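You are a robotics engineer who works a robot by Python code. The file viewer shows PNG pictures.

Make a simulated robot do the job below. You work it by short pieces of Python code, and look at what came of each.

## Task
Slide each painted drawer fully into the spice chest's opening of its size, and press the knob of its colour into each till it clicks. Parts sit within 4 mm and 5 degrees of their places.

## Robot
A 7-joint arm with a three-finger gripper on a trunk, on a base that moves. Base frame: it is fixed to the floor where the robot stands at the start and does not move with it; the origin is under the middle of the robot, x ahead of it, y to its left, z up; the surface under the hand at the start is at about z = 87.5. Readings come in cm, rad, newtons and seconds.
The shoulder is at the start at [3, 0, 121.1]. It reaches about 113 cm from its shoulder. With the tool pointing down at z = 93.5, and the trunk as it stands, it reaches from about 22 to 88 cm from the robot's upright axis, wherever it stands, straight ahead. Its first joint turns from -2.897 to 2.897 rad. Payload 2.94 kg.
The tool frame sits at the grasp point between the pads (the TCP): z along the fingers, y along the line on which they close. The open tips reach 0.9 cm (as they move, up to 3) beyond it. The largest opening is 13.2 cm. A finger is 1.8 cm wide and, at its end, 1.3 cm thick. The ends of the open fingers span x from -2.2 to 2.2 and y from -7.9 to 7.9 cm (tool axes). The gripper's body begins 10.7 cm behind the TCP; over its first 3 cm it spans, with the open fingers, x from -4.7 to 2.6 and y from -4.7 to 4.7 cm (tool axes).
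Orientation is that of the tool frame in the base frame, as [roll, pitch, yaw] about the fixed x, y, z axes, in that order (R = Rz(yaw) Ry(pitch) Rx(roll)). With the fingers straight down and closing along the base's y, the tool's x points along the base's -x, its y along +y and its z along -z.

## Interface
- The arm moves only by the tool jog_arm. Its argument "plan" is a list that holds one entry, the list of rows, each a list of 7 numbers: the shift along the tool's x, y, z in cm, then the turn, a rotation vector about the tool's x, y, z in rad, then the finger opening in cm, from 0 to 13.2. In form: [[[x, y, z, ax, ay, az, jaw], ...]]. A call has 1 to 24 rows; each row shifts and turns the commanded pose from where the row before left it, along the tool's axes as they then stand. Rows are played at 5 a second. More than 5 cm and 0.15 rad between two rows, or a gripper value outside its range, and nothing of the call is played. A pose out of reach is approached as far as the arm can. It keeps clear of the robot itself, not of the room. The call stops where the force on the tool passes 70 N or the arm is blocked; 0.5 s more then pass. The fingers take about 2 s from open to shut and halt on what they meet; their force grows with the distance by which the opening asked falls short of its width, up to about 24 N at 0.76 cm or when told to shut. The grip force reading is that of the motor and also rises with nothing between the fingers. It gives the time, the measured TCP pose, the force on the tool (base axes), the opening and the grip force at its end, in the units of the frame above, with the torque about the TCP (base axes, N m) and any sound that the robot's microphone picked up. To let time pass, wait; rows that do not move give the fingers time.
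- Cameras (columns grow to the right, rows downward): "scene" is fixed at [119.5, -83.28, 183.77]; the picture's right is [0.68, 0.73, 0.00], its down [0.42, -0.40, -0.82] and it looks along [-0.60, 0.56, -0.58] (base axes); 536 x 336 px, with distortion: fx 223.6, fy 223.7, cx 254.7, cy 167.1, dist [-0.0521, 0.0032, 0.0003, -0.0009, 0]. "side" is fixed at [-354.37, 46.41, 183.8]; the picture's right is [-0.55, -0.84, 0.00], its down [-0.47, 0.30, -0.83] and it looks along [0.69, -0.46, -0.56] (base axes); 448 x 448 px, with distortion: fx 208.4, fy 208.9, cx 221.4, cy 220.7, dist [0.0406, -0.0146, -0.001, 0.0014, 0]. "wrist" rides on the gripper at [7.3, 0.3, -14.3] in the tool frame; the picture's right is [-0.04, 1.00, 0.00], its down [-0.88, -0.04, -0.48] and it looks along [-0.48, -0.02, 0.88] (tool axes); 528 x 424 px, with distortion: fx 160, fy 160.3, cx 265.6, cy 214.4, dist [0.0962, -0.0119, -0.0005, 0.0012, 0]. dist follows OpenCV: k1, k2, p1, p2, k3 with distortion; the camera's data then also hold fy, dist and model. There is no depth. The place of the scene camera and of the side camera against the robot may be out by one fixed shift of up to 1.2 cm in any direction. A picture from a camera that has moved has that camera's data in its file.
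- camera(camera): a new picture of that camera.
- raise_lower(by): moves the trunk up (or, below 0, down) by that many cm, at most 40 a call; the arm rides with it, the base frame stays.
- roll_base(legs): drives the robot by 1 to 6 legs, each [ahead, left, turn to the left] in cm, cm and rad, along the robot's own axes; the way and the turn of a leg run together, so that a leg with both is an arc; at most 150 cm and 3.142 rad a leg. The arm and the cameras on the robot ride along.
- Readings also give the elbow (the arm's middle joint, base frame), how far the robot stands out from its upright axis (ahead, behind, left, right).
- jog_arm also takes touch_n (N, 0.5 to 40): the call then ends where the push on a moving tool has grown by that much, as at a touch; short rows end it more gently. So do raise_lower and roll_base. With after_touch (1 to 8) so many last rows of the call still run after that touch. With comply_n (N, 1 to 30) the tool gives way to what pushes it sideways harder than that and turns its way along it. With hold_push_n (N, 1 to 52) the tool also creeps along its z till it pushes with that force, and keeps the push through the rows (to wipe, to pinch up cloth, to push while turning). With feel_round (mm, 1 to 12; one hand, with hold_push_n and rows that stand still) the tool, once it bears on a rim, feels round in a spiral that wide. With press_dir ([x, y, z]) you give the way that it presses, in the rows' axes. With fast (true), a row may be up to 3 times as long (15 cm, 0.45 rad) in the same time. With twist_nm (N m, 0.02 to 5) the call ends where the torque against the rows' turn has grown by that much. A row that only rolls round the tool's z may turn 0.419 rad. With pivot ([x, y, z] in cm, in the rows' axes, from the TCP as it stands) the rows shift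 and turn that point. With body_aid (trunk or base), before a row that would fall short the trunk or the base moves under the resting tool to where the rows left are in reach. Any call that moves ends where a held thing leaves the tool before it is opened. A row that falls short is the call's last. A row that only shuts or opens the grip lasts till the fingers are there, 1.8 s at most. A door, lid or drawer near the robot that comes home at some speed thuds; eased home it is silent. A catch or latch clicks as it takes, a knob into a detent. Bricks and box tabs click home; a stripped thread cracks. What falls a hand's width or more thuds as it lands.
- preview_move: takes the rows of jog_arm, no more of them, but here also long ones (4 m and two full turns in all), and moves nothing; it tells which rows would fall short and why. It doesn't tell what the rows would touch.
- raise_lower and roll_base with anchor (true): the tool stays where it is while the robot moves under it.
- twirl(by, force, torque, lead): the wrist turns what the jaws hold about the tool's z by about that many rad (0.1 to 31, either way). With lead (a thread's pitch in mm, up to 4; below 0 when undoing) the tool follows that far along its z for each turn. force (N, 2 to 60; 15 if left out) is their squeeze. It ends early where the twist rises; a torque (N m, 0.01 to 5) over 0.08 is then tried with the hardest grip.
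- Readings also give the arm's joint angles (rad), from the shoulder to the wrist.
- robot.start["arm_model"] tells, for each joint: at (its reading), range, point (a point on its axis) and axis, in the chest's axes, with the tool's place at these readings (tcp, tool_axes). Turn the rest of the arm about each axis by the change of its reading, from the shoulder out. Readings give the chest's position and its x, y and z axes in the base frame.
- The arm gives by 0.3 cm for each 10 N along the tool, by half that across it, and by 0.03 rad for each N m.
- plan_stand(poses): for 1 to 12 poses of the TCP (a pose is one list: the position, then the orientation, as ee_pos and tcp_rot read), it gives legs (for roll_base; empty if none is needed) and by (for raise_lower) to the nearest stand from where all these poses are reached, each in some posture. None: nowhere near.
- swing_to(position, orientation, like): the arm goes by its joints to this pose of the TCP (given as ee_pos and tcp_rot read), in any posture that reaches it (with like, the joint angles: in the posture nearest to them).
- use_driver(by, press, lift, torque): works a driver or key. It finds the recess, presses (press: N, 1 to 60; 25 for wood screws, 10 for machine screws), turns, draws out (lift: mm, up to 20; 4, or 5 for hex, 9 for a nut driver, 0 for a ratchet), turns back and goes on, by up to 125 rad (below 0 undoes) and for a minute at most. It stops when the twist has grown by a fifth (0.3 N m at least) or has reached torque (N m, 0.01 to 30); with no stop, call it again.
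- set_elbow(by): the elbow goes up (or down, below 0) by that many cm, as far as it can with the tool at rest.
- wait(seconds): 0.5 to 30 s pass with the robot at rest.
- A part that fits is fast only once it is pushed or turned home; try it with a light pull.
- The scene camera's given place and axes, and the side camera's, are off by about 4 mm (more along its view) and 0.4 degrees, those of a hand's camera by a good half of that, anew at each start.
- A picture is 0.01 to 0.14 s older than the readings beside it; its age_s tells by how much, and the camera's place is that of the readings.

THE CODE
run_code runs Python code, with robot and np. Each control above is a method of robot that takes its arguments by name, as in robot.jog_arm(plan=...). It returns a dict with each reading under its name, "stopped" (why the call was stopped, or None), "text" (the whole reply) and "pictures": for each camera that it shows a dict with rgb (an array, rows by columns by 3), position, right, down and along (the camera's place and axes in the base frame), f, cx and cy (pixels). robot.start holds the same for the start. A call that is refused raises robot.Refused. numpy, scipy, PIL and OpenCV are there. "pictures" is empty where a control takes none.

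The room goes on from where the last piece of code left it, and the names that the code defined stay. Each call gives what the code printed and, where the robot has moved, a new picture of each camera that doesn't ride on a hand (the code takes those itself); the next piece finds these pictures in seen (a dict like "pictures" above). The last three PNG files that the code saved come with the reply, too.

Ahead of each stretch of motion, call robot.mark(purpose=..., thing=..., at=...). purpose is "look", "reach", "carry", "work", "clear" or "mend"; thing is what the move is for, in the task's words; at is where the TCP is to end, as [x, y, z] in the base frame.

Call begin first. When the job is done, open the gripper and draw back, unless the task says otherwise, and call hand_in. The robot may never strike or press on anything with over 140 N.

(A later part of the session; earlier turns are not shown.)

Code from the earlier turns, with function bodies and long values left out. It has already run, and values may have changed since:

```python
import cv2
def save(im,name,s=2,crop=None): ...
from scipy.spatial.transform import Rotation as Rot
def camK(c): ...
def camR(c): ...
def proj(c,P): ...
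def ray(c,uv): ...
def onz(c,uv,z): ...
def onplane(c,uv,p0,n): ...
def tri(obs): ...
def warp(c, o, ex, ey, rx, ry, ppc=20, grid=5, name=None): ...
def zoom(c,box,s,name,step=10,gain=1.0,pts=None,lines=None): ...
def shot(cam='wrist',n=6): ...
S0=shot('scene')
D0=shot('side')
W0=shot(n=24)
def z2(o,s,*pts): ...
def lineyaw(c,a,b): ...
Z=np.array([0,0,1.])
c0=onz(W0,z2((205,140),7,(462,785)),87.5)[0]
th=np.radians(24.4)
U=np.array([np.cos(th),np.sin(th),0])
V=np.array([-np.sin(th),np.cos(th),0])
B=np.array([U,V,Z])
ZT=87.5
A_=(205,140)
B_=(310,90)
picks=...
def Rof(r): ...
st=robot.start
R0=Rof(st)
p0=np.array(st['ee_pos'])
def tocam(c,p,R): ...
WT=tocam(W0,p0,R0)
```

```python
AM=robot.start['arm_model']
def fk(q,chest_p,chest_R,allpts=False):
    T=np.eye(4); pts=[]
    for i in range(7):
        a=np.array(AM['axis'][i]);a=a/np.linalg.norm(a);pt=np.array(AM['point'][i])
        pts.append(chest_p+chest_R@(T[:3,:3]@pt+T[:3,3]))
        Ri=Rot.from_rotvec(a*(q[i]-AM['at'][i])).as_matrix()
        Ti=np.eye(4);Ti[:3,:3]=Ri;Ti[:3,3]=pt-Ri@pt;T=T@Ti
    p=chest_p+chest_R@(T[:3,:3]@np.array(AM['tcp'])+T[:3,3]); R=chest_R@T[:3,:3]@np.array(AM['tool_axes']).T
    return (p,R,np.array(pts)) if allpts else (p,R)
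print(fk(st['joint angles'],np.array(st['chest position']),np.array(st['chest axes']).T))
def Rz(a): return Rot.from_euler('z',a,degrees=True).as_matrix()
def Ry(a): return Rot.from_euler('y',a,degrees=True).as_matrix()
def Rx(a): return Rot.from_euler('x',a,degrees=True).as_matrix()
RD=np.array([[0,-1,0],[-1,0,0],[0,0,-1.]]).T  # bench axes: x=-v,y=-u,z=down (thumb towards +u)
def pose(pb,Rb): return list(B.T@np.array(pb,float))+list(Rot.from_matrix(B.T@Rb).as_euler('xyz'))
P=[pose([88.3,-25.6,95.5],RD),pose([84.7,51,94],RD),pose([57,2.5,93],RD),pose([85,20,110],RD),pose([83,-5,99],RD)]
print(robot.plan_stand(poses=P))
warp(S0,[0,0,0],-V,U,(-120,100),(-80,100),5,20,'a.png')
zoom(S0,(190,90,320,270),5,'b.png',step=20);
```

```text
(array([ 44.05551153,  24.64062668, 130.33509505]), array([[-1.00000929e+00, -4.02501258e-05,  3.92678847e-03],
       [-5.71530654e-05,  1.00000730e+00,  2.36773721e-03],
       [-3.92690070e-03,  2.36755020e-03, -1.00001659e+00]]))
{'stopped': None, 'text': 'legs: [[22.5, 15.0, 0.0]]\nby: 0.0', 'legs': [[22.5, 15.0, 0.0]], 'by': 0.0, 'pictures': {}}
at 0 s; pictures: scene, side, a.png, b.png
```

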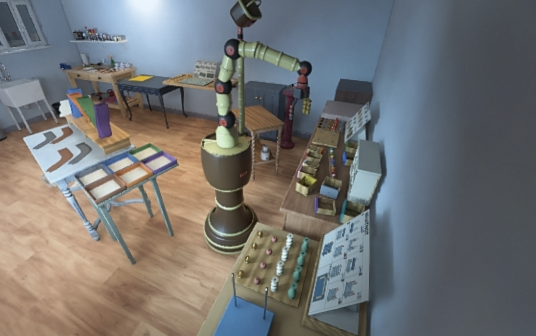

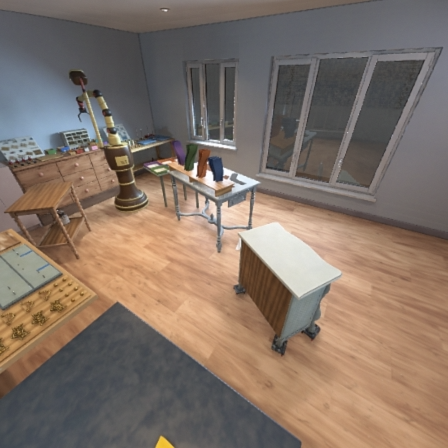

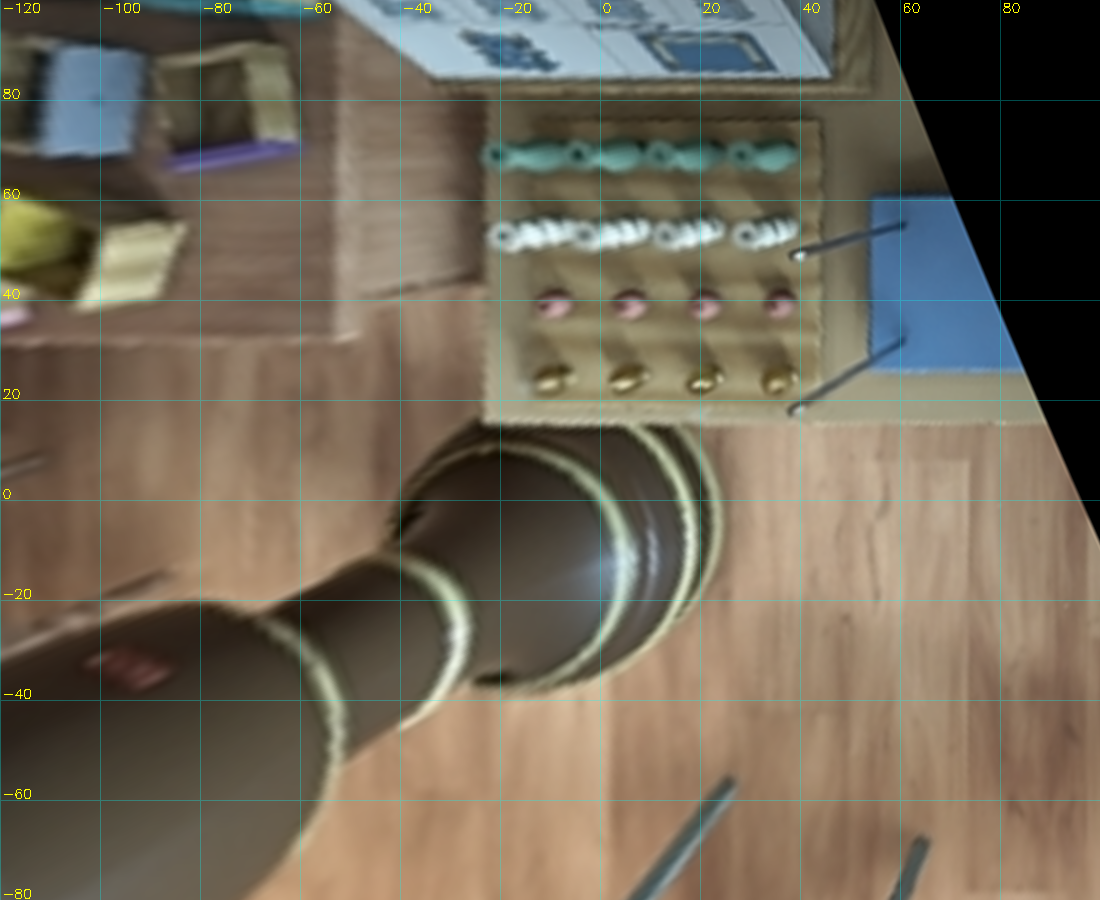

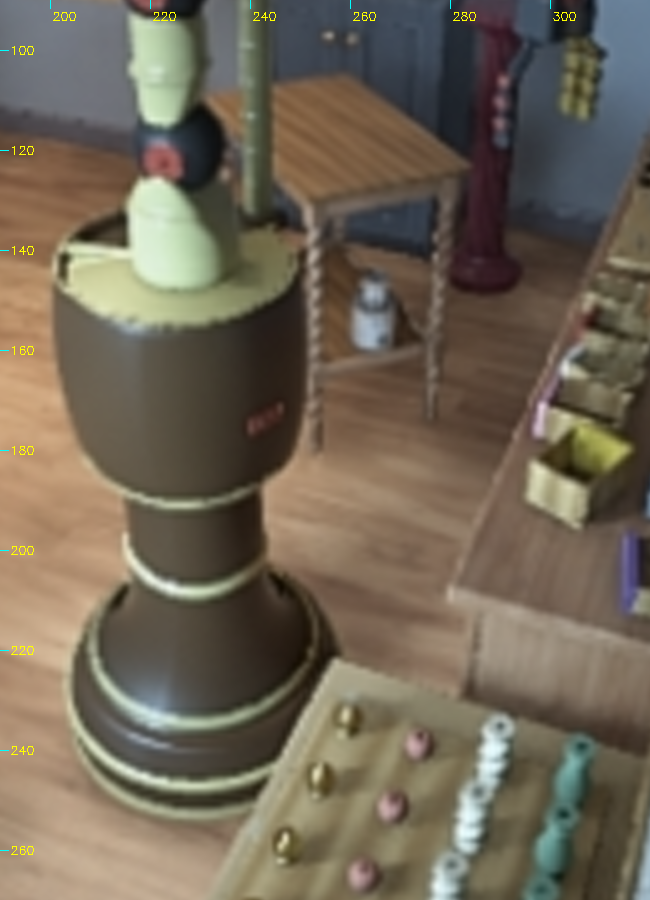

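```python
LOG=[]; IM={}
cur=None
def upd(r):
    global cur
    cur=r; LOG.append({k:v for k,v in r.items() if k not in('pictures',)})
    return r
def PB(r=None):
    r=r or cur
    return B@np.array(r['ee_pos']),B@Rof(r)
def show(r=None):
    r=r or cur
    p,R=PB(r)
    print('t',r['time_s'],'p',np.round(p,2),'x',np.round(R[:,0],3),'z',np.round(R[:,2],3),'F',np.round(B@np.array(r['wrist_force']),1),'T',np.round(B@np.array(r['ft_torque']),2),'w',r['grip_width'],r['gripper_force'],'q',r['joint angles'],'stop',r['stopped'])
    extra=[l for l in r['text'].split('\n') if not l.startswith(('time_s','ee_pos','tcp_rot','wrist_force','ft_torque','grip','joint angles','elbow','trunk','robot x','stands','chest'))]
    if extra: print('   ',extra)
def mark(purpose,thing,pb): robot.mark(purpose=purpose,thing=thing,at=[float(x) for x in B.T@np.array(pb,float)])
def tob(c):
    d=dict(c)
    for k in('position','right','down','along'): d[k]=B@c[k]
    return d
def snap(name,n=12):
    c=tob(shot(n=n)); c['p'],c['R']=PB(); c['w']=cur['grip_width']; IM[name]=c; return c
c=tob(W0); c['p'],c['R']=PB(st); c['w']=13.22; IM['W0']=c
mark('reach','pink drawer',[67,15.4,130])
upd(robot.roll_base(legs=[[10,16.3,0]])); print(cur['text']); show()
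c=snap('W1',20); zoom(c,(140,90,480,330),4,'a.png',step=20,gain=1.2);
```

```text
time_s: 1.6
ee_pos: [53.79, 40.95, 130.22]
tcp_rot: [3.139, 0.003, -3.138]
wrist_force: [-0.4, 0.0, -0.3]
ft_torque: [0.06, -0.01, -0.01]
grip_width: 13.22
gripper_force: 0.1
joint angles: [-0.536, -0.037, 0.194, 1.698, 0.0, 1.283, 0.538]
elbow: [18.43, 19.96, 164.76]
trunk travel left (down, up): [-27.5, 26.5]
robot x, y, heading: [9.6, 15.9, 0.011]
stands out: [49.9, 29.6, 33.3, 27.0]
chest position: [9.88, 16.38, 121.11]
chest axes: [[1.0, 0.0047, -0.0016], [-0.0047, 1.0, -0.0006], [0.0016, 0.0006, 1.0]]
t 1.6 p [ 65.9   15.07 130.22] x [-0.912  0.41  -0.003] z [ 0.004  0.001 -1.   ] F [-0.4  0.2 -0.3] T [ 0.05 -0.03 -0.01] w 13.22 0.1 q [-0.536, -0.037, 0.194, 1.698, 0.0, 1.283, 0.538] stop None
at 2 s; pictures: scene, side, a.png
```

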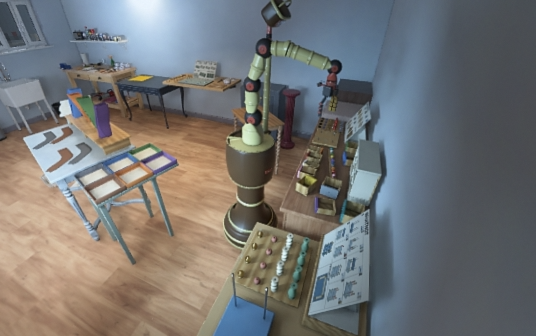

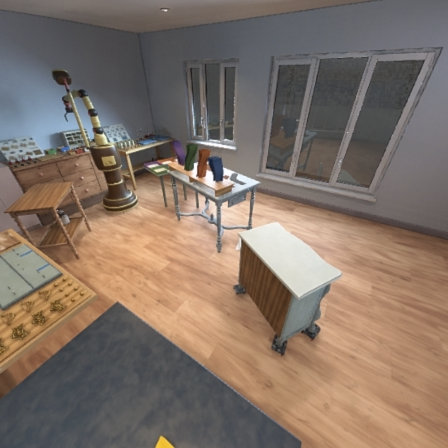

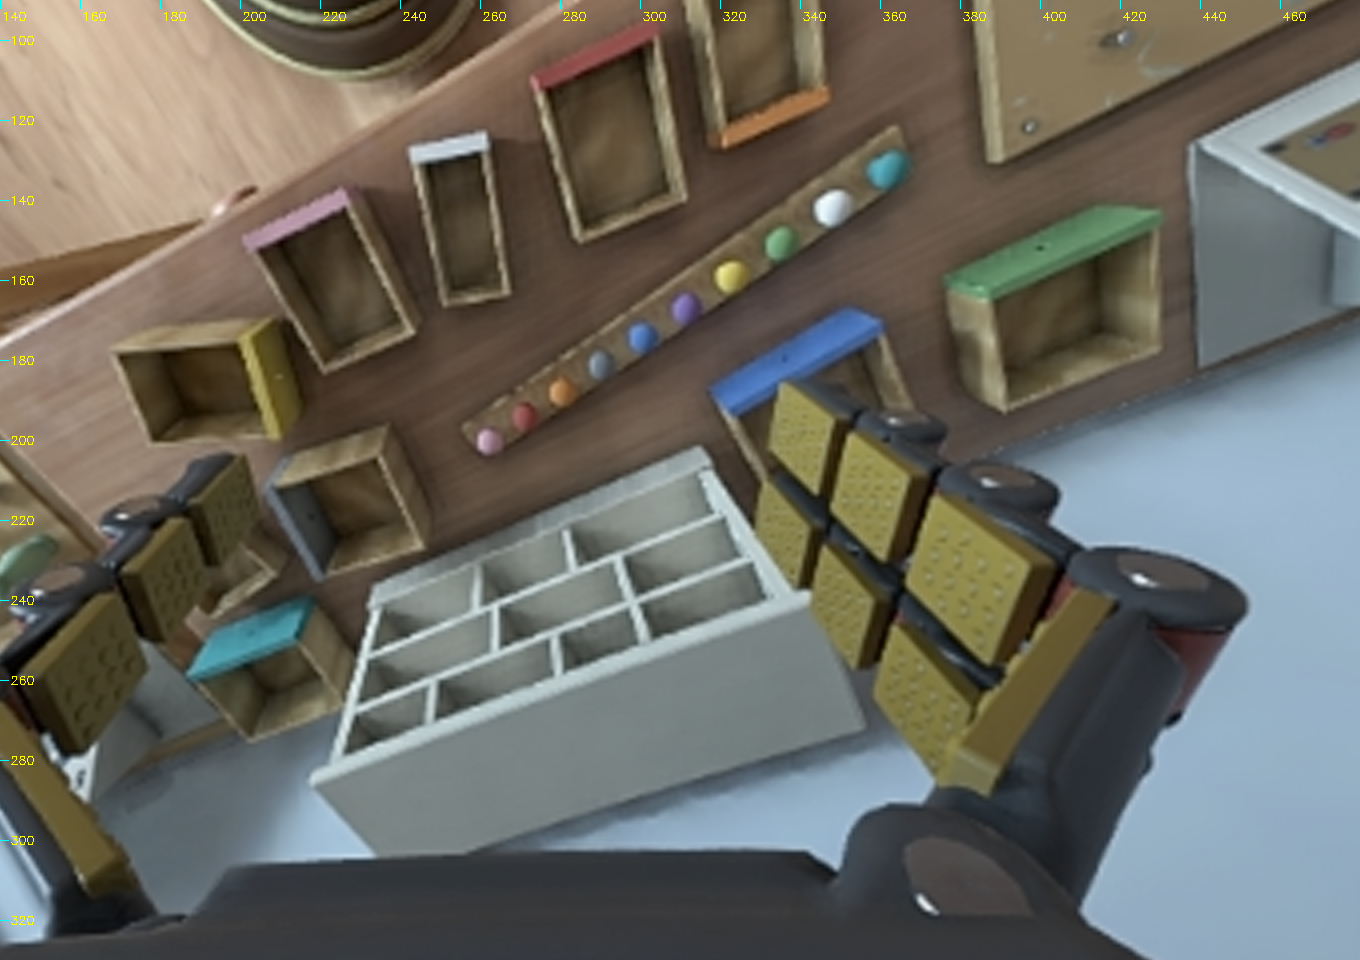

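```python
for k,c in IM.items():
    t=tocam(c,c['p'],c['R']); print(k,[np.round(t[j],4) for j in('position','right','down','along')])
from scipy.optimize import least_squares
from scipy import ndimage as ndi
def raybox(o,D,box):
    # box=(R,t,lo,hi); returns entry param (inf if none)
    R,t,lo,hi=box
    ol=(o-t)@R; Dl=D@R
    with np.errstate(divide='ignore',invalid='ignore'):
        a=(np.array(lo)-ol)/Dl; b=(np.array(hi)-ol)/Dl
    t0=np.minimum(a,b).max(1); t1=np.maximum(a,b).min(1)
    return np.where((t0<t1)&(t1>0),t0,np.inf)
I3=np.eye(3); O3=np.zeros(3)
def tipz(w): # first guess of the finger tip along tool z
    return np.interp(w,[0,3,6,9,11,13.2],[2.9,3.0,2.9,2.4,1.8,0.9])
def handboxes(c,m=0.25):
    w=c['w']; tz=tipz(w); R,p=c['R'],c['p']
    return [(R,p,[-2.2-m,w/2-m,tz-9.5],[2.2+m,w/2+1.4+m,tz+m]),(R,p,[-0.9-m,-w/2-1.4-m,tz-9.5],[0.9+m,-w/2+m,tz+m]),
            (R,p,[-2.5,w/2,tz-10],[2.6,w/2+2.3,tz-1.8]),(R,p,[-1.2,-w/2-2.3,tz-10],[1.3,-w/2,tz-1.8]),
            (R,p,[-2.5,-max(w/2+2.3,4.7),-12],[2.6,max(w/2+2.3,4.7),tz-8.2])]
ROWS=[['grey','yellow','teal'],['blue','green','pink'],['orange','purple','white','red']]
CH=dict(cu=90.9,cv=-10.0,cyaw=0.,zt=87.5,zf=91.4,h0=7.0,h1=5.7,h2=4.6,ts=0.8,td=0.8,tw=0.9,ov=0.6,tt=1.2,po=0.5,ph=3.8,cd=11.,
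        grey=10.5,yellow=8.7,teal=12.4,blue=12.2,green=10.5,pink=8.5,orange=7.0,purple=9.5,white=5.5,red=8.3,W=35.0)
def chestframe(P): return Rz(P['cyaw']),np.array([P['cu'],P['cv'],0])
def openings(P):
    out={}; z=P['zf']
    for i,row in enumerate(ROWS):
        v=P['tw']
        for k in row:
            out[k]=(v,v+P[k],z,z+P['h%d'%i]); v+=P[k]+P['td']
        z+=P['h%d'%i]+P['ts']
    return out
def chestmodel(P,filled=()):
    R,t=chestframe(P); op=openings(P); S=[]; N=[]
    def add(n,a,b): S.append([a,b]); N.append(n)
    for k,(v0,v1,z0,z1) in op.items():
        add(k+'_b',[0,v0,z0],[0,v1,z0]); add(k+'_t',[0,v0,z1],[0,v1,z1]); add(k+'_r',[0,v0,z0],[0,v0,z1]); add(k+'_l',[0,v1,z0],[0,v1,z1])
    zt=op['red'][3]; W=P['W']; o=P['ov']; z2_=zt+P['tt']; po=P['po']; d=P['cd']
    add('side_r',[0,0,P['zf']],[0,0,zt]); add('side_l',[0,W,P['zf']],[0,W,zt])
    add('top_f',[-o,-o,z2_],[-o,W+o,z2_]); add('top_fb',[-o,-o,zt],[-o,W+o,zt])
    add('top_r',[-o,-o,z2_],[d,-o,z2_]); add('top_l',[-o,W+o,z2_],[d,W+o,z2_])
    add('pl_b',[-po,-po,P['zt']],[-po,W+po,P['zt']])
    bx=[(R,t,[-o,-o,zt],[d,W+o,z2_]),(R,t,[0,0,P['zt']],[d,W,zt])]
    return np.array(S,float)@R.T+t,N,bx
c=IM['W1']; S,N,bx=chestmodel(CH)
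def seglines(c,S): return [proj(c,np.linspace(a,b,8)) for a,b in S]
zoom(c,(210,190,365,300),8,'a.png',lines=seglines(c,S),gain=1.1)
warp(c,[90.9,0,0],[0,-1,0],Z,(-30,15),(84,118),28,5,'b.png');
```

```text
W0 [array([  7.3685,   0.3358, -14.3655]), array([-0.0434,  0.9991,  0.0014]), array([-0.8782, -0.0374, -0.4767]), array([-0.4761, -0.022 ,  0.8791])]
W1 [array([  7.2861,   0.2437, -14.4013]), array([-4.270e-02,  9.991e-01,  8.000e-04]), array([-0.879 , -0.0372, -0.4755]), array([-0.475 , -0.021 ,  0.8798])]
at 2 s; pictures: a.png, b.png
```

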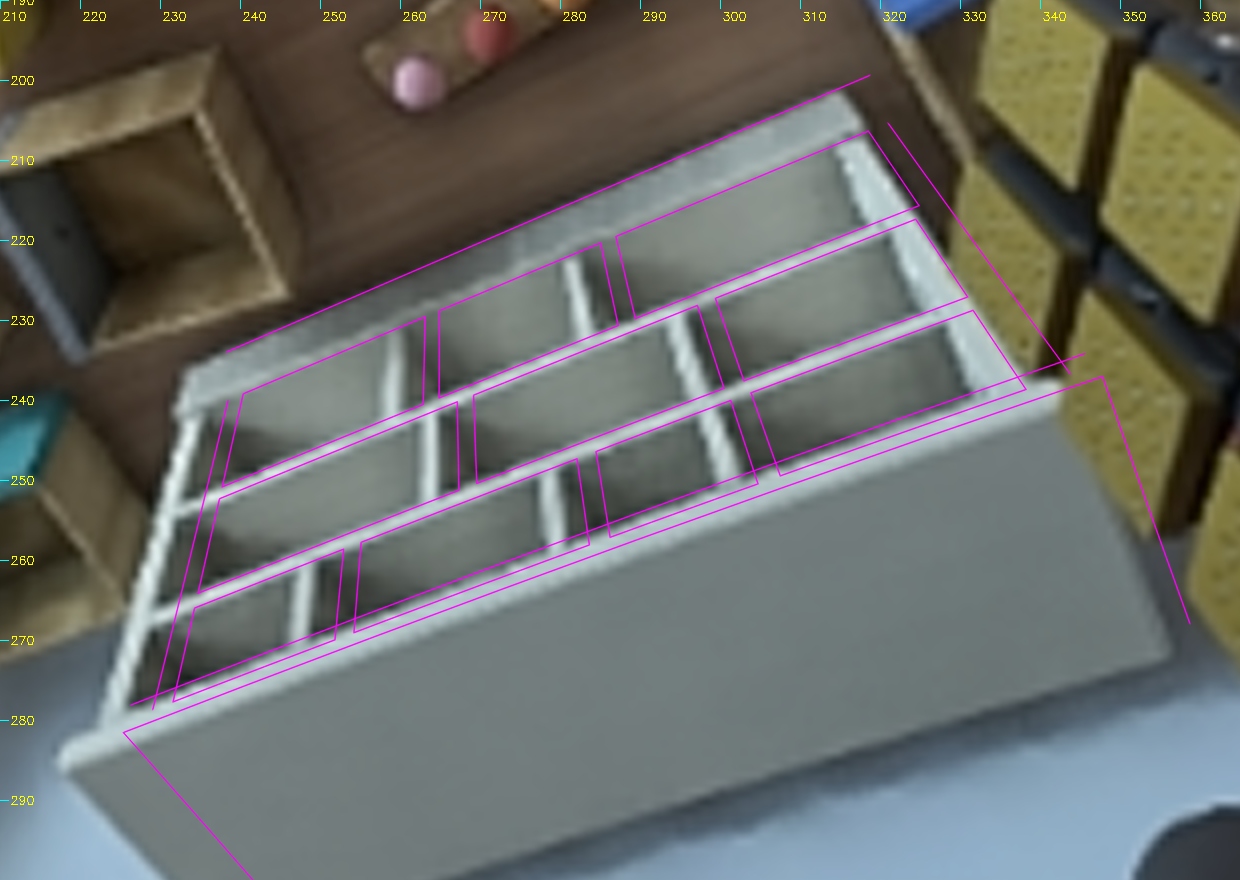

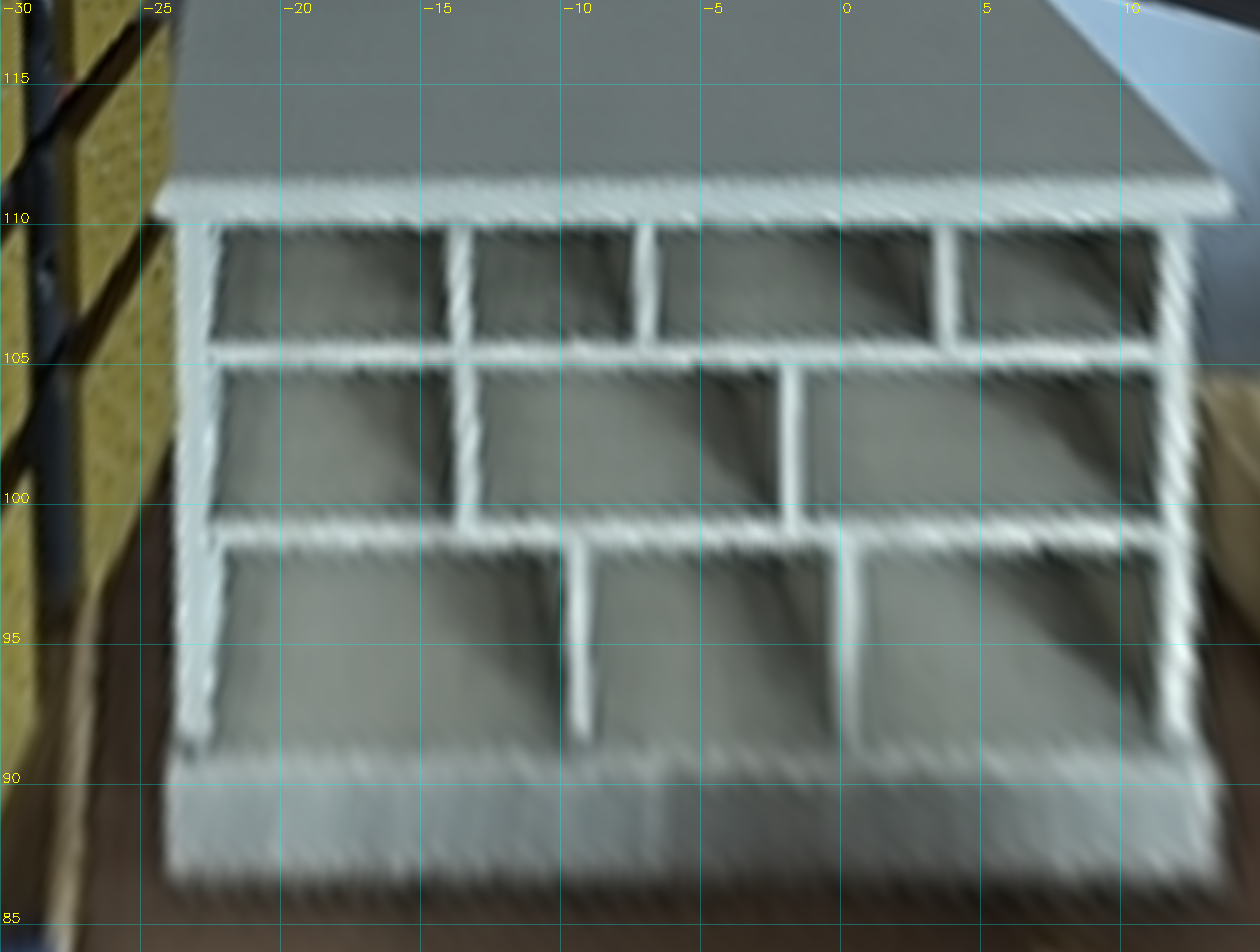

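```python
def prep(c):
    if 'f32' not in c:
        c['f32']=c['rgb'].astype(np.float32)
    return c['f32']
def bodymask(uv): # gripper body in the picture
    return uv[:,1]>np.interp(uv[:,0],[0,150,190,200,345,352,365,400,420,528],[400,318,312,302,299,292,287,293,318,400])
def camadj(c,he,dv):
    # he: hand-eye correction (3 cm, 3 rad, tool axes); dv: pose correction of this view (about the TCP)
    d=dict(c); R=c['R']; Rv=Rot.from_rotvec(dv[3:]).as_matrix(); Rh=Rot.from_rotvec(R@he[3:]).as_matrix()
    d['position']=c['p']+Rv@(c['position']+R@he[:3]-c['p'])+dv[:3]
    for k in('right','down','along'): d[k]=Rv@Rh@c[k]
    return d
def findedges(c,S,N,boxes,rad=2.0,step=2.5,thr=6,skip=(),only=None,margin=1.5):
    im=prep(c); out=[]
    for i,(a,b) in enumerate(S):
        if any(s in N[i] for s in skip) or (only and not any(s in N[i] for s in only)): continue
        ts=np.linspace(0,1,41); Q=a+ts[:,None]*(b-a); uv=proj(c,Q)
        ok=(uv[:,0]>3)&(uv[:,0]<524)&(uv[:,1]>3)&(uv[:,1]<420)
        if ok.sum()<2: continue
        ds=np.linalg.norm(np.diff(uv,axis=0),axis=1)*(ok[1:]&ok[:-1]); s=np.r_[0,np.cumsum(ds)]
        if s[-1]<2*margin+1: continue
        n=max(1,int((s[-1]-2*margin)/step)); sv=margin+(np.arange(n)+.5)*(s[-1]-2*margin)/n
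        t=np.interp(sv,s+ts*1e-6,ts); Q=a+t[:,None]*(b-a); uv=proj(c,Q)
        tg=proj(c,Q+1e-3*(b-a))-uv; tg/=np.linalg.norm(tg,axis=1,keepdims=True)+1e-12; nr=np.c_[-tg[:,1],tg[:,0]]
        D=Q-c['position']; L=np.linalg.norm(D,axis=1); D/=L[:,None]
        vis=~bodymask(uv)&(uv[:,0]>3)&(uv[:,0]<524)&(uv[:,1]>3)&(uv[:,1]<420)
        for bx in boxes: vis&=raybox(c['position'],D,bx)>L-0.12
        if not vis.any(): continue
        t,uv,tg,nr=t[vis],uv[vis],tg[vis],nr[vis]
        o=np.arange(-rad-1,rad+1.01,0.25)
        G=uv[:,None,None,:]+o[None,:,None,None]*nr[:,None,None,:]+np.array([-1,0,1.])[None,None,:,None]*tg[:,None,None,:]
        pr=cv2.remap(im,G[...,0].reshape(len(t),-1).astype(np.float32),G[...,1].reshape(len(t),-1).astype(np.float32),cv2.INTER_CUBIC).reshape(len(t),len(o),3,3).mean(2)
        g=np.linalg.norm(pr[:,4:]-pr[:,:-4],axis=2)/np.sqrt(3); oo=o[2:-2]
        for j in range(len(t)):
            gj=g[j]; pk=np.where((gj[1:-1]>=gj[:-2])&(gj[1:-1]>gj[2:])&(gj[1:-1]>thr))[0]+1
            if not len(pk): continue
            m=pk[np.argmax(np.sqrt(gj[pk])*np.exp(-0.5*(oo[pk]/(0.6*rad))**2))]
            den=gj[m-1]-2*gj[m]+gj[m+1]; d=oo[m]+0.25*(0.5*(gj[m-1]-gj[m+1])/den if den<0 else 0)
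            out.append((i,t[j],*(uv[j]+d*nr[j]),*nr[j],min(1,gj[m]/25)))
    return np.array(out).reshape(-1,7)
def edgeres(c,S,E):
    if not len(E): return np.zeros(0)
    i=E[:,0].astype(int); Q=S[i,0]+E[:,1:2]*(S[i,1]-S[i,0])
    return ((proj(c,Q)-E[:,2:4])*E[:,4:6]).sum(1)
HE=np.zeros(6); DV={}
def cam(n): return camadj(IM[n],HE,DV.get(n,np.zeros(6)))
def fit(model,P,free,views,rads=(3,2,1.5,1.2),prior={},skip=(),only=None,verbose=True,extra=lambda n:[]):
    P=dict(P); x0=np.array([P[k] for k in free]); cs={n:(cam(n) if isinstance(n,str) else n) for n in views}
    for rad in rads:
        S,N,bx=model(P); Es={n:findedges(c,S,N,bx+handboxes(c)+extra(n),rad,skip=skip,only=only) for n,c in cs.items()}
        def f(x):
            Q=dict(P); Q.update(zip(free,x)); S,_,_=model(Q)
            r=[edgeres(c,S,Es[n])*Es[n][:,6] for n,c in cs.items()]
            return np.concatenate(r+[(x-x0)/np.array([prior.get(k,5.) for k in free])*0.5])
        s=least_squares(f,[P[k] for k in free],loss='soft_l1',f_scale=0.3)
        P.update(zip(free,map(float,s.x)))
    if verbose:
        S,_,_=model(P)
        print({k:round(P[k],2) for k in free},{n:(len(Es[n]),round(float(np.median(np.abs(edgeres(c,S,Es[n])))),2) if len(Es[n]) else None) for n,c in cs.items()})
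    return P
def vislines(c,S,bx):
    L=[]
    for a,b in S:
        Q=np.linspace(a,b,30); D=Q-c['position']; l=np.linalg.norm(D,axis=1); D/=l[:,None]; vis=np.ones(30,bool)
        for q in bx: vis&=raybox(c['position'],D,q)>l-0.12
        uv=proj(c,Q)
        for j in range(29):
            if vis[j] and vis[j+1]: L.append(uv[j:j+2])
    return L
def view(n,models,name,pad=8,s=None,gain=1.2,both=False):
    c=cam(n); S=np.concatenate([m[0] for m in models]); bx=sum([m[2] for m in models],[])
    uv=proj(c,S.reshape(-1,3)); uv=uv[uv[:,0]>-1e3]
    x0,y0=np.maximum(uv.min(0)-pad,0).astype(int); x1,y1=np.minimum(uv.max(0)+pad,[528,424]).astype(int)
    s=s or min(1300/(x1-x0),1000/(y1-y0),12)
    im=zoom(c,(x0,y0,x1,y1),s,name,gain=gain,lines=vislines(c,S,bx+handboxes(c,0)))
    return im
CH.update(cv=-12.5,tw=1.15,W=36.2,ov=0.8,tt=1.0,zt=87.4)
fr=['cu','cv','cyaw','zf','h0','h1','h2','ts','td','tw','ov','tt','W']+sum(ROWS,[])
CH=fit(chestmodel,CH,['cv','cu','zf'],['W1'],skip=('pl_b','side'))
CH=fit(chestmodel,CH,fr,['W0','W1'],skip=('pl_b','side','top_fb'),prior={'ov':.3,'tt':.3,'h2':.3})
view('W1',[chestmodel(CH)],'a.png');view('W0',[chestmodel(CH)],'b.png');
```

```text
{'cv': -11.87, 'cu': 89.62, 'zf': 93.37} {'W1': (45, 0.08)}
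{'cu': 89.58, 'cv': -11.76, 'cyaw': -0.11, 'zf': 93.25, 'h0': 7.07, 'h1': 5.7, 'h2': 4.6, 'ts': 0.87, 'td': 0.67, 'tw': 1.26, 'ov': 0.8, 'tt': 1.0, 'W': 36.2, 'grey': 10.58, 'yellow': 8.63, 'teal': 12.07, 'blue': 12.23, 'green': 10.53, 'pink': 8.58, 'orange': 7.0, 'purple': 9.5, 'white': 5.5, 'red': 8.3} {'W0': (0, None), 'W1': (44, 0.05)}
at 2 s; pictures: a.png, b.png
```

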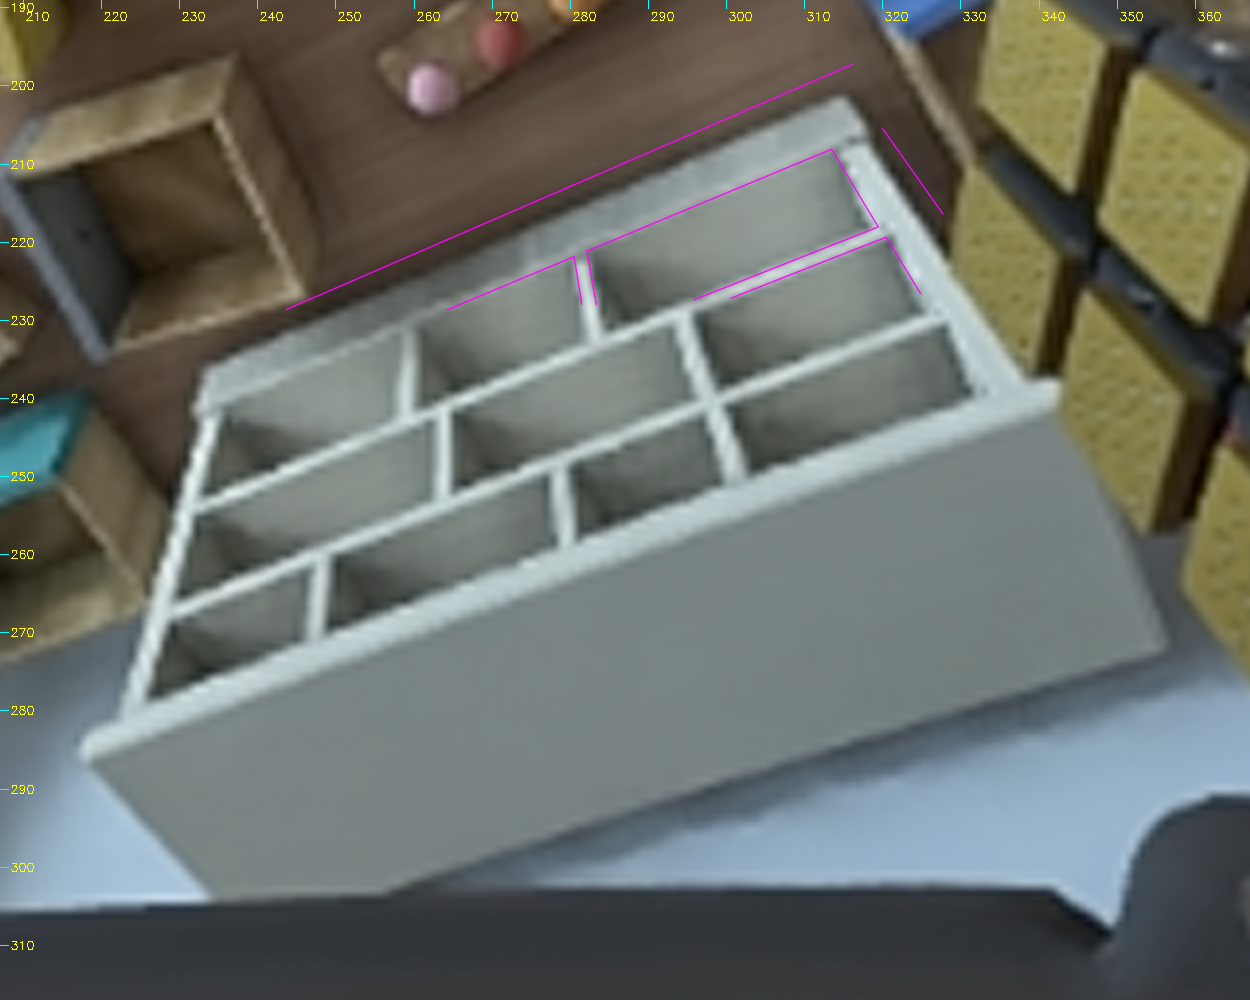

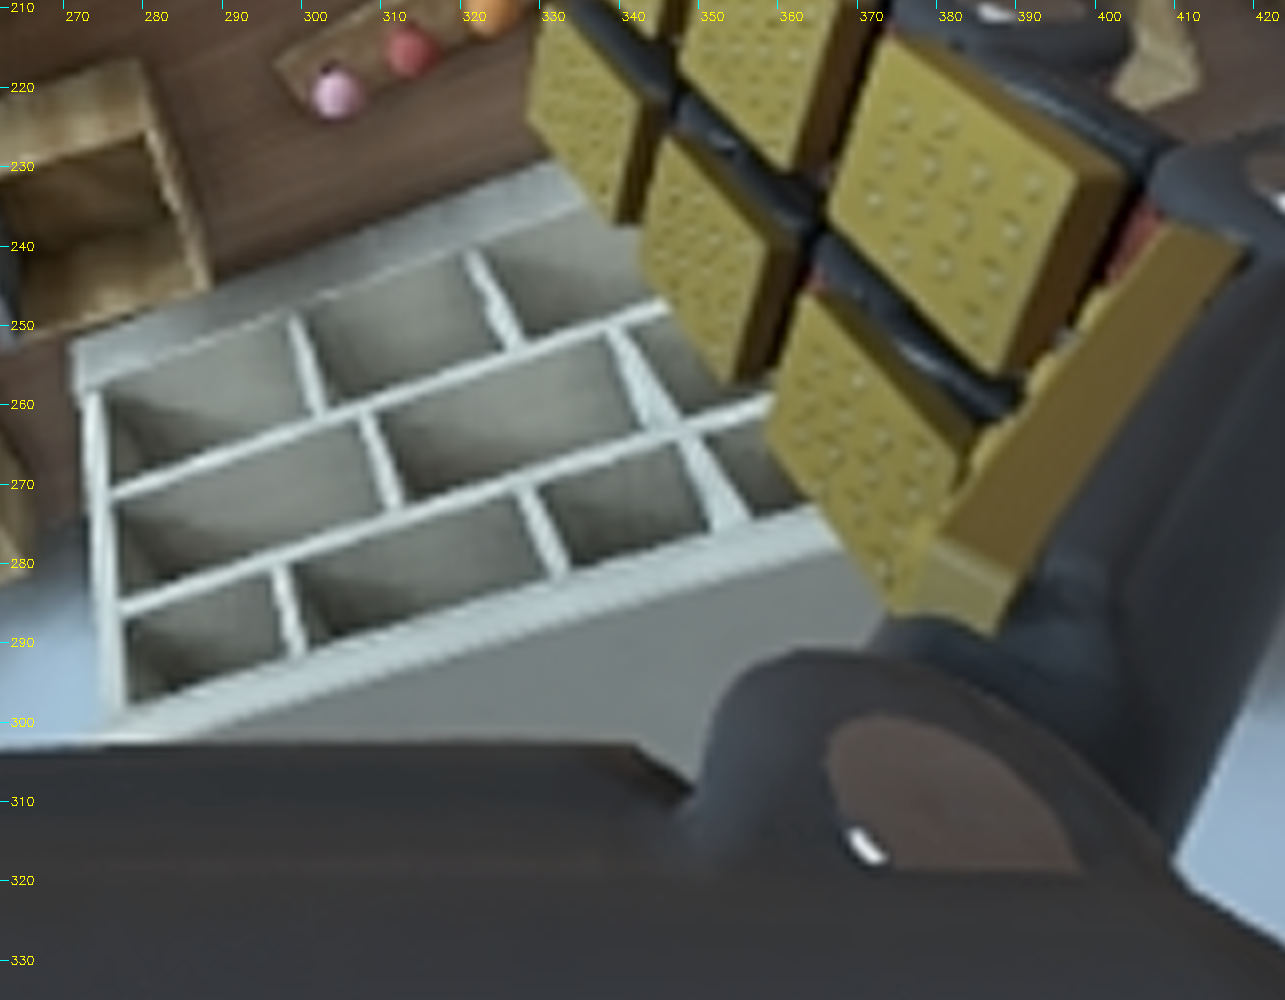

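```python
def handboxes(c,m=0.2):
    w=c['w']; tz=tipz(w); R,p=c['R'],c['p']; o=max(w/2+2.0,3.6)
    return [(R,p,[-2.2-m,w/2-m,tz-8.4],[2.2+m,w/2+1.3+m,tz+m]),(R,p,[-0.9-m,-w/2-1.3-m,tz-8.4],[0.9+m,-w/2+m,tz+m]),
            (R,p,[-2.3,w/2+.3,tz-9.3],[2.4,w/2+2.0,tz-1.8]),(R,p,[-1.1,-w/2-2.0,tz-9.3],[1.2,-w/2-.3,tz-1.8]),
            (R,p,[-2.3,min(w/2,2.4),-10.8],[2.4,o,tz-8.2]),(R,p,[-1.1,-o,-10.8],[1.2,-min(w/2,2.4),tz-8.2])]
CH.update(cu=90.9,cv=-12.5,zf=91.4,h0=7.,ts=.8,td=.8,tw=1.15,teal=12.4)
c1=fit(chestmodel,CH,['cv','cu','zf'],['W1'],skip=('pl_b','side'),prior={'cu':0.01})
c1=fit(chestmodel,c1,fr,['W1'],skip=('pl_b','side','top_fb'),prior={'ov':.3,'tt':.3,'h2':.3,'cu':0.01})
c0=fit(chestmodel,dict(c1,cv=-11.2),['cv','cu','zf','cyaw'],['W0'],skip=('pl_b','side','top_fb'),rads=(4,3,2,1.5))
c2=fit(chestmodel,dict(c1,cv=-12),fr,['W0','W1'],skip=('pl_b','side','top_fb'),prior={'ov':.3,'tt':.3,'h2':.3},rads=(4,3,2,2,1.5,1.2))
view('W1',[chestmodel(c2)],'a.png');view('W0',[chestmodel(c2)],'b.png');
```

```text
{'cv': -12.31, 'cu': 90.9, 'zf': 91.39} {'W1': (262, 0.26)}
{'cu': 90.9, 'cv': -13.12, 'cyaw': 0.04, 'zf': 91.2, 'h0': 7.32, 'h1': 5.51, 'h2': 4.45, 'ts': 0.89, 'td': 0.64, 'tw': 1.67, 'ov': 1.02, 'tt': 0.85, 'W': 36.2, 'grey': 10.92, 'yellow': 8.92, 'teal': 12.58, 'blue': 12.93, 'green': 10.49, 'pink': 9.01, 'orange': 7.34, 'purple': 10.09, 'white': 5.36, 'red': 8.31} {'W1': (231, 0.07)}
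{'cv': -13.2, 'cu': 91.46, 'zf': 90.34, 'cyaw': -0.29} {'W0': (88, 0.16)}
{'cu': 91.35, 'cv': -15.7, 'cyaw': -0.07, 'zf': 90.2, 'h0': 7.6, 'h1': 5.63, 'h2': 4.24, 'ts': 0.88, 'td': 0.0, 'tw': 4.06, 'ov': 0.01, 'tt': 0.03, 'W': 36.18, 'grey': 11.73, 'yellow': 9.48, 'teal': 14.26, 'blue': 13.53, 'green': 11.79, 'pink': 8.66, 'orange': 8.13, 'purple': 10.69, 'white': 6.74, 'red': 8.32} {'W0': (101, 0.14), 'W1': (273, 0.08)}
at 2 s; pictures: a.png, b.png
```

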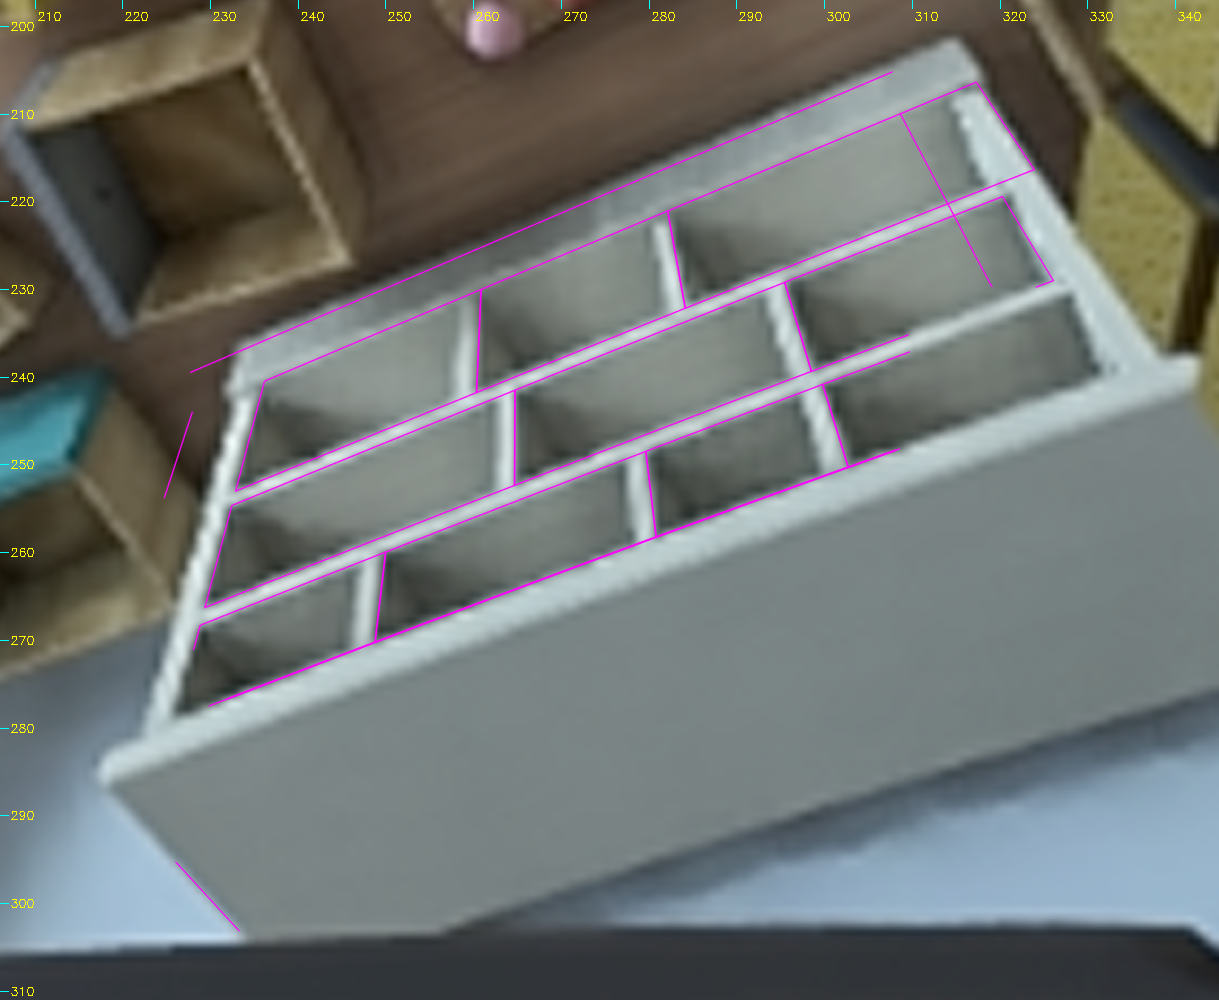

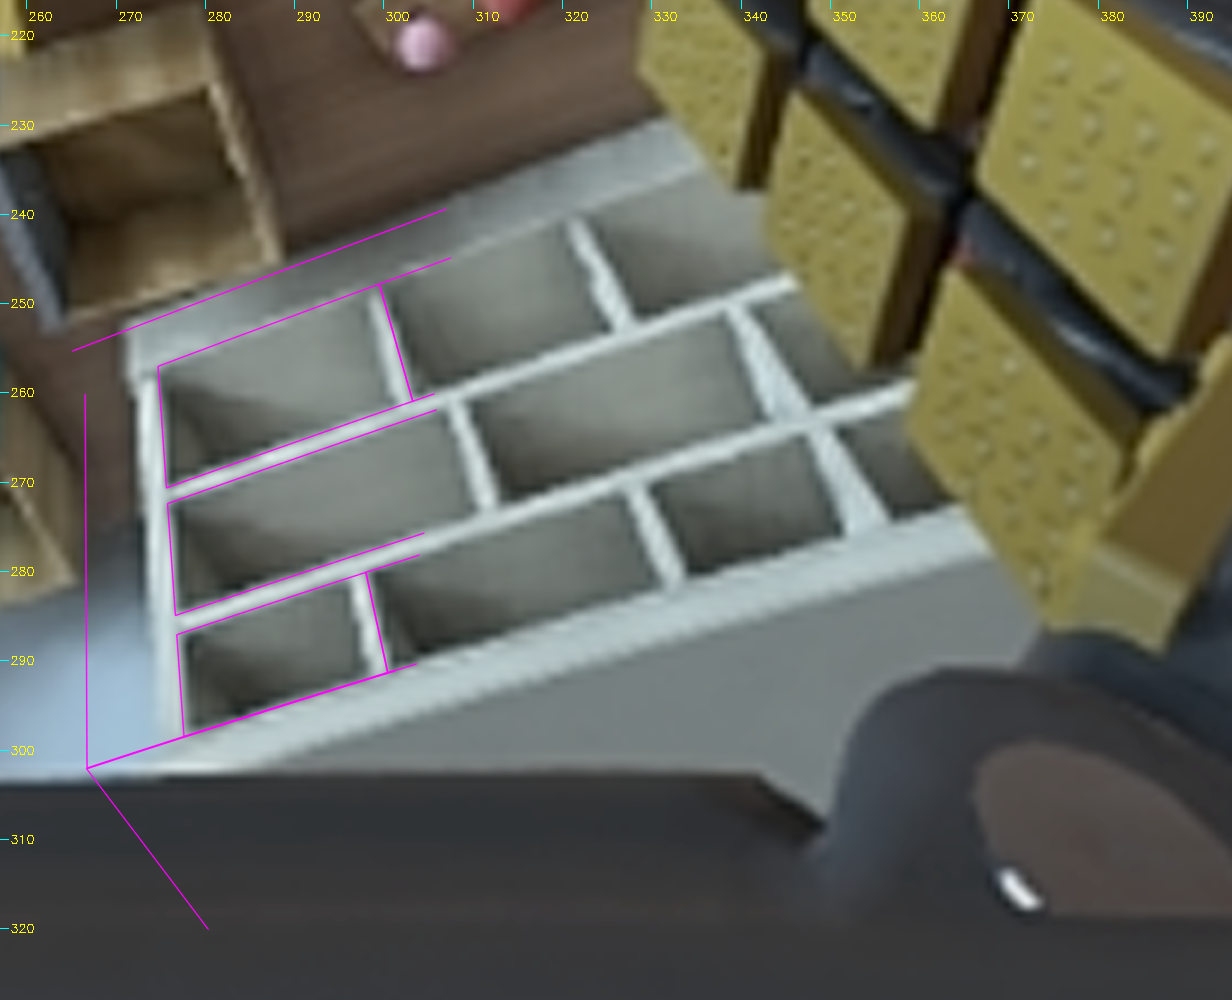

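```python
from scipy.spatial.transform import Slerp
GW=13.2
def mkrows(wps,v=4.0,om=0.135,blend=3.0,ease=True,start=None,nmin=1):
    # wps: list of (p,R,w) in bench axes; R or w None = keep/interpolate
    p,R=start or PB(); ps=[p];Rs=[R];ws=[GW]
    for q in wps:
        ps.append(np.array(q[0],float)); Rs.append(q[1] if len(q)>1 and q[1] is not None else Rs[-1]); ws.append(q[2] if len(q)>2 and q[2] is not None else ws[-1])
    ps=np.array(ps); rot=Rot.from_matrix(np.array(Rs))
    d=np.linalg.norm(np.diff(ps,axis=0),axis=1); a=(rot[:-1].inv()*rot[1:]).magnitude()
    cst=np.maximum(np.maximum(d/v,a/om),1e-3); T=np.r_[0,np.cumsum(cst)]
    tt=np.linspace(0,T[-1],600); Pd=np.c_[tuple(np.interp(tt,T,ps[:,i]) for i in range(3))]
    for i in range(1,len(ps)-1):  # round the corners
        b=min(blend,d[i-1]/2,d[i]/2)
        if b<0.05: continue
        t0=T[i]-cst[i-1]*b/d[i-1]; t1=T[i]+cst[i]*b/d[i]
        A=ps[i]+(ps[i-1]-ps[i])*b/d[i-1]; C=ps[i]+(ps[i+1]-ps[i])*b/d[i]
        m=(tt>t0)&(tt<t1); s=np.interp(tt[m],[t0,T[i],t1],[0,.5,1])[:,None]
        Pd[m]=(1-s)**2*A+2*s*(1-s)*ps[i]+s*s*C
    if ease and T[-1]>1.2:
        n=max(int(np.ceil(T[-1]+1.2)),nmin); wt=np.ones(n); wt[0]=0.55; wt[-1]=0.35
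        if n>4: wt[-2]=0.8
        while T[-1]/wt.sum()>1.0: wt=np.insert(wt,1,1.)
    else: wt=np.ones(max(int(np.ceil(T[-1])),nmin))
    ts=np.minimum(np.cumsum(wt)/wt.sum()*T[-1],T[-1]); sl=Slerp(T,rot); rows=[]; path=[]
    for t in ts:
        q=np.array([np.interp(t,tt,Pd[:,i]) for i in range(3)]); Rq=sl(t).as_matrix(); w=float(np.clip(np.interp(t,T,ws),0,13.2))
        rows.append([float(x) for x in np.r_[R.T@(q-p),Rot.from_matrix(R.T@Rq).as_rotvec(),w]]); p,R=q,Rq; path.append((q,Rq,w))
    return rows,path
def play(rows,quiet=False,**kw):
    global GW
    n=int(np.ceil(len(rows)/24)); k=int(np.ceil(len(rows)/n))
    for i in range(0,len(rows),k):
        ch=rows[i:i+k]; r=upd(robot.jog_arm(plan=[ch],**kw)); GW=ch[-1][6]
        if r['stopped']: break
    if not quiet: show()
    return r
def go(wps,v=4.0,om=0.135,blend=3.0,nmin=1,**kw):
    rows,_=mkrows(wps,v,om,blend,nmin=nmin); return play(rows,**kw)
def prev(wps,start=None):
    p,R=start or PB(); rows=[]
    for q in wps:
        Rq=q[1] if len(q)>1 and q[1] is not None else R
        rows.append([float(x) for x in np.r_[R.T@(np.array(q[0])-p),Rot.from_matrix(R.T@Rq).as_rotvec(),GW]]); p,R=np.array(q[0],float),Rq
    print(robot.preview_move(plan=[rows])['text'])
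prev([([61,8,116],Rz(-75)@RD),([57,2.6,101],Rz(-3)@RD),([57,2.6,93.5],Rz(-3)@RD),([65,10,104],RD),([79,18,102],RD),([85,18,102],RD)])
mark('reach','pink drawer',[57,2.6,93.5])
go([([61,8,116],Rz(-65)@RD,8.0)])
c=snap('W2'); zoom(c,(0,0,528,340),2.6,'a.png',step=20,gain=1.1);
```

```text
every row is in reach
t 4.3 p [ 61.13   8.12 116.19] x [-0.908 -0.419  0.007] z [-0.007 -0.002 -1.   ] F [ 0.6  0.2 -0.5] T [-0.    0.01  0.03] w 8.01 0.1 q [-0.387, -0.117, 0.358, 1.957, -0.002, 0.949, -0.464] stop None
    ["joints allow a turn about the tool's z of: [3.491, -2.443]"]
at 4 s; pictures: scene, side, a.png
```

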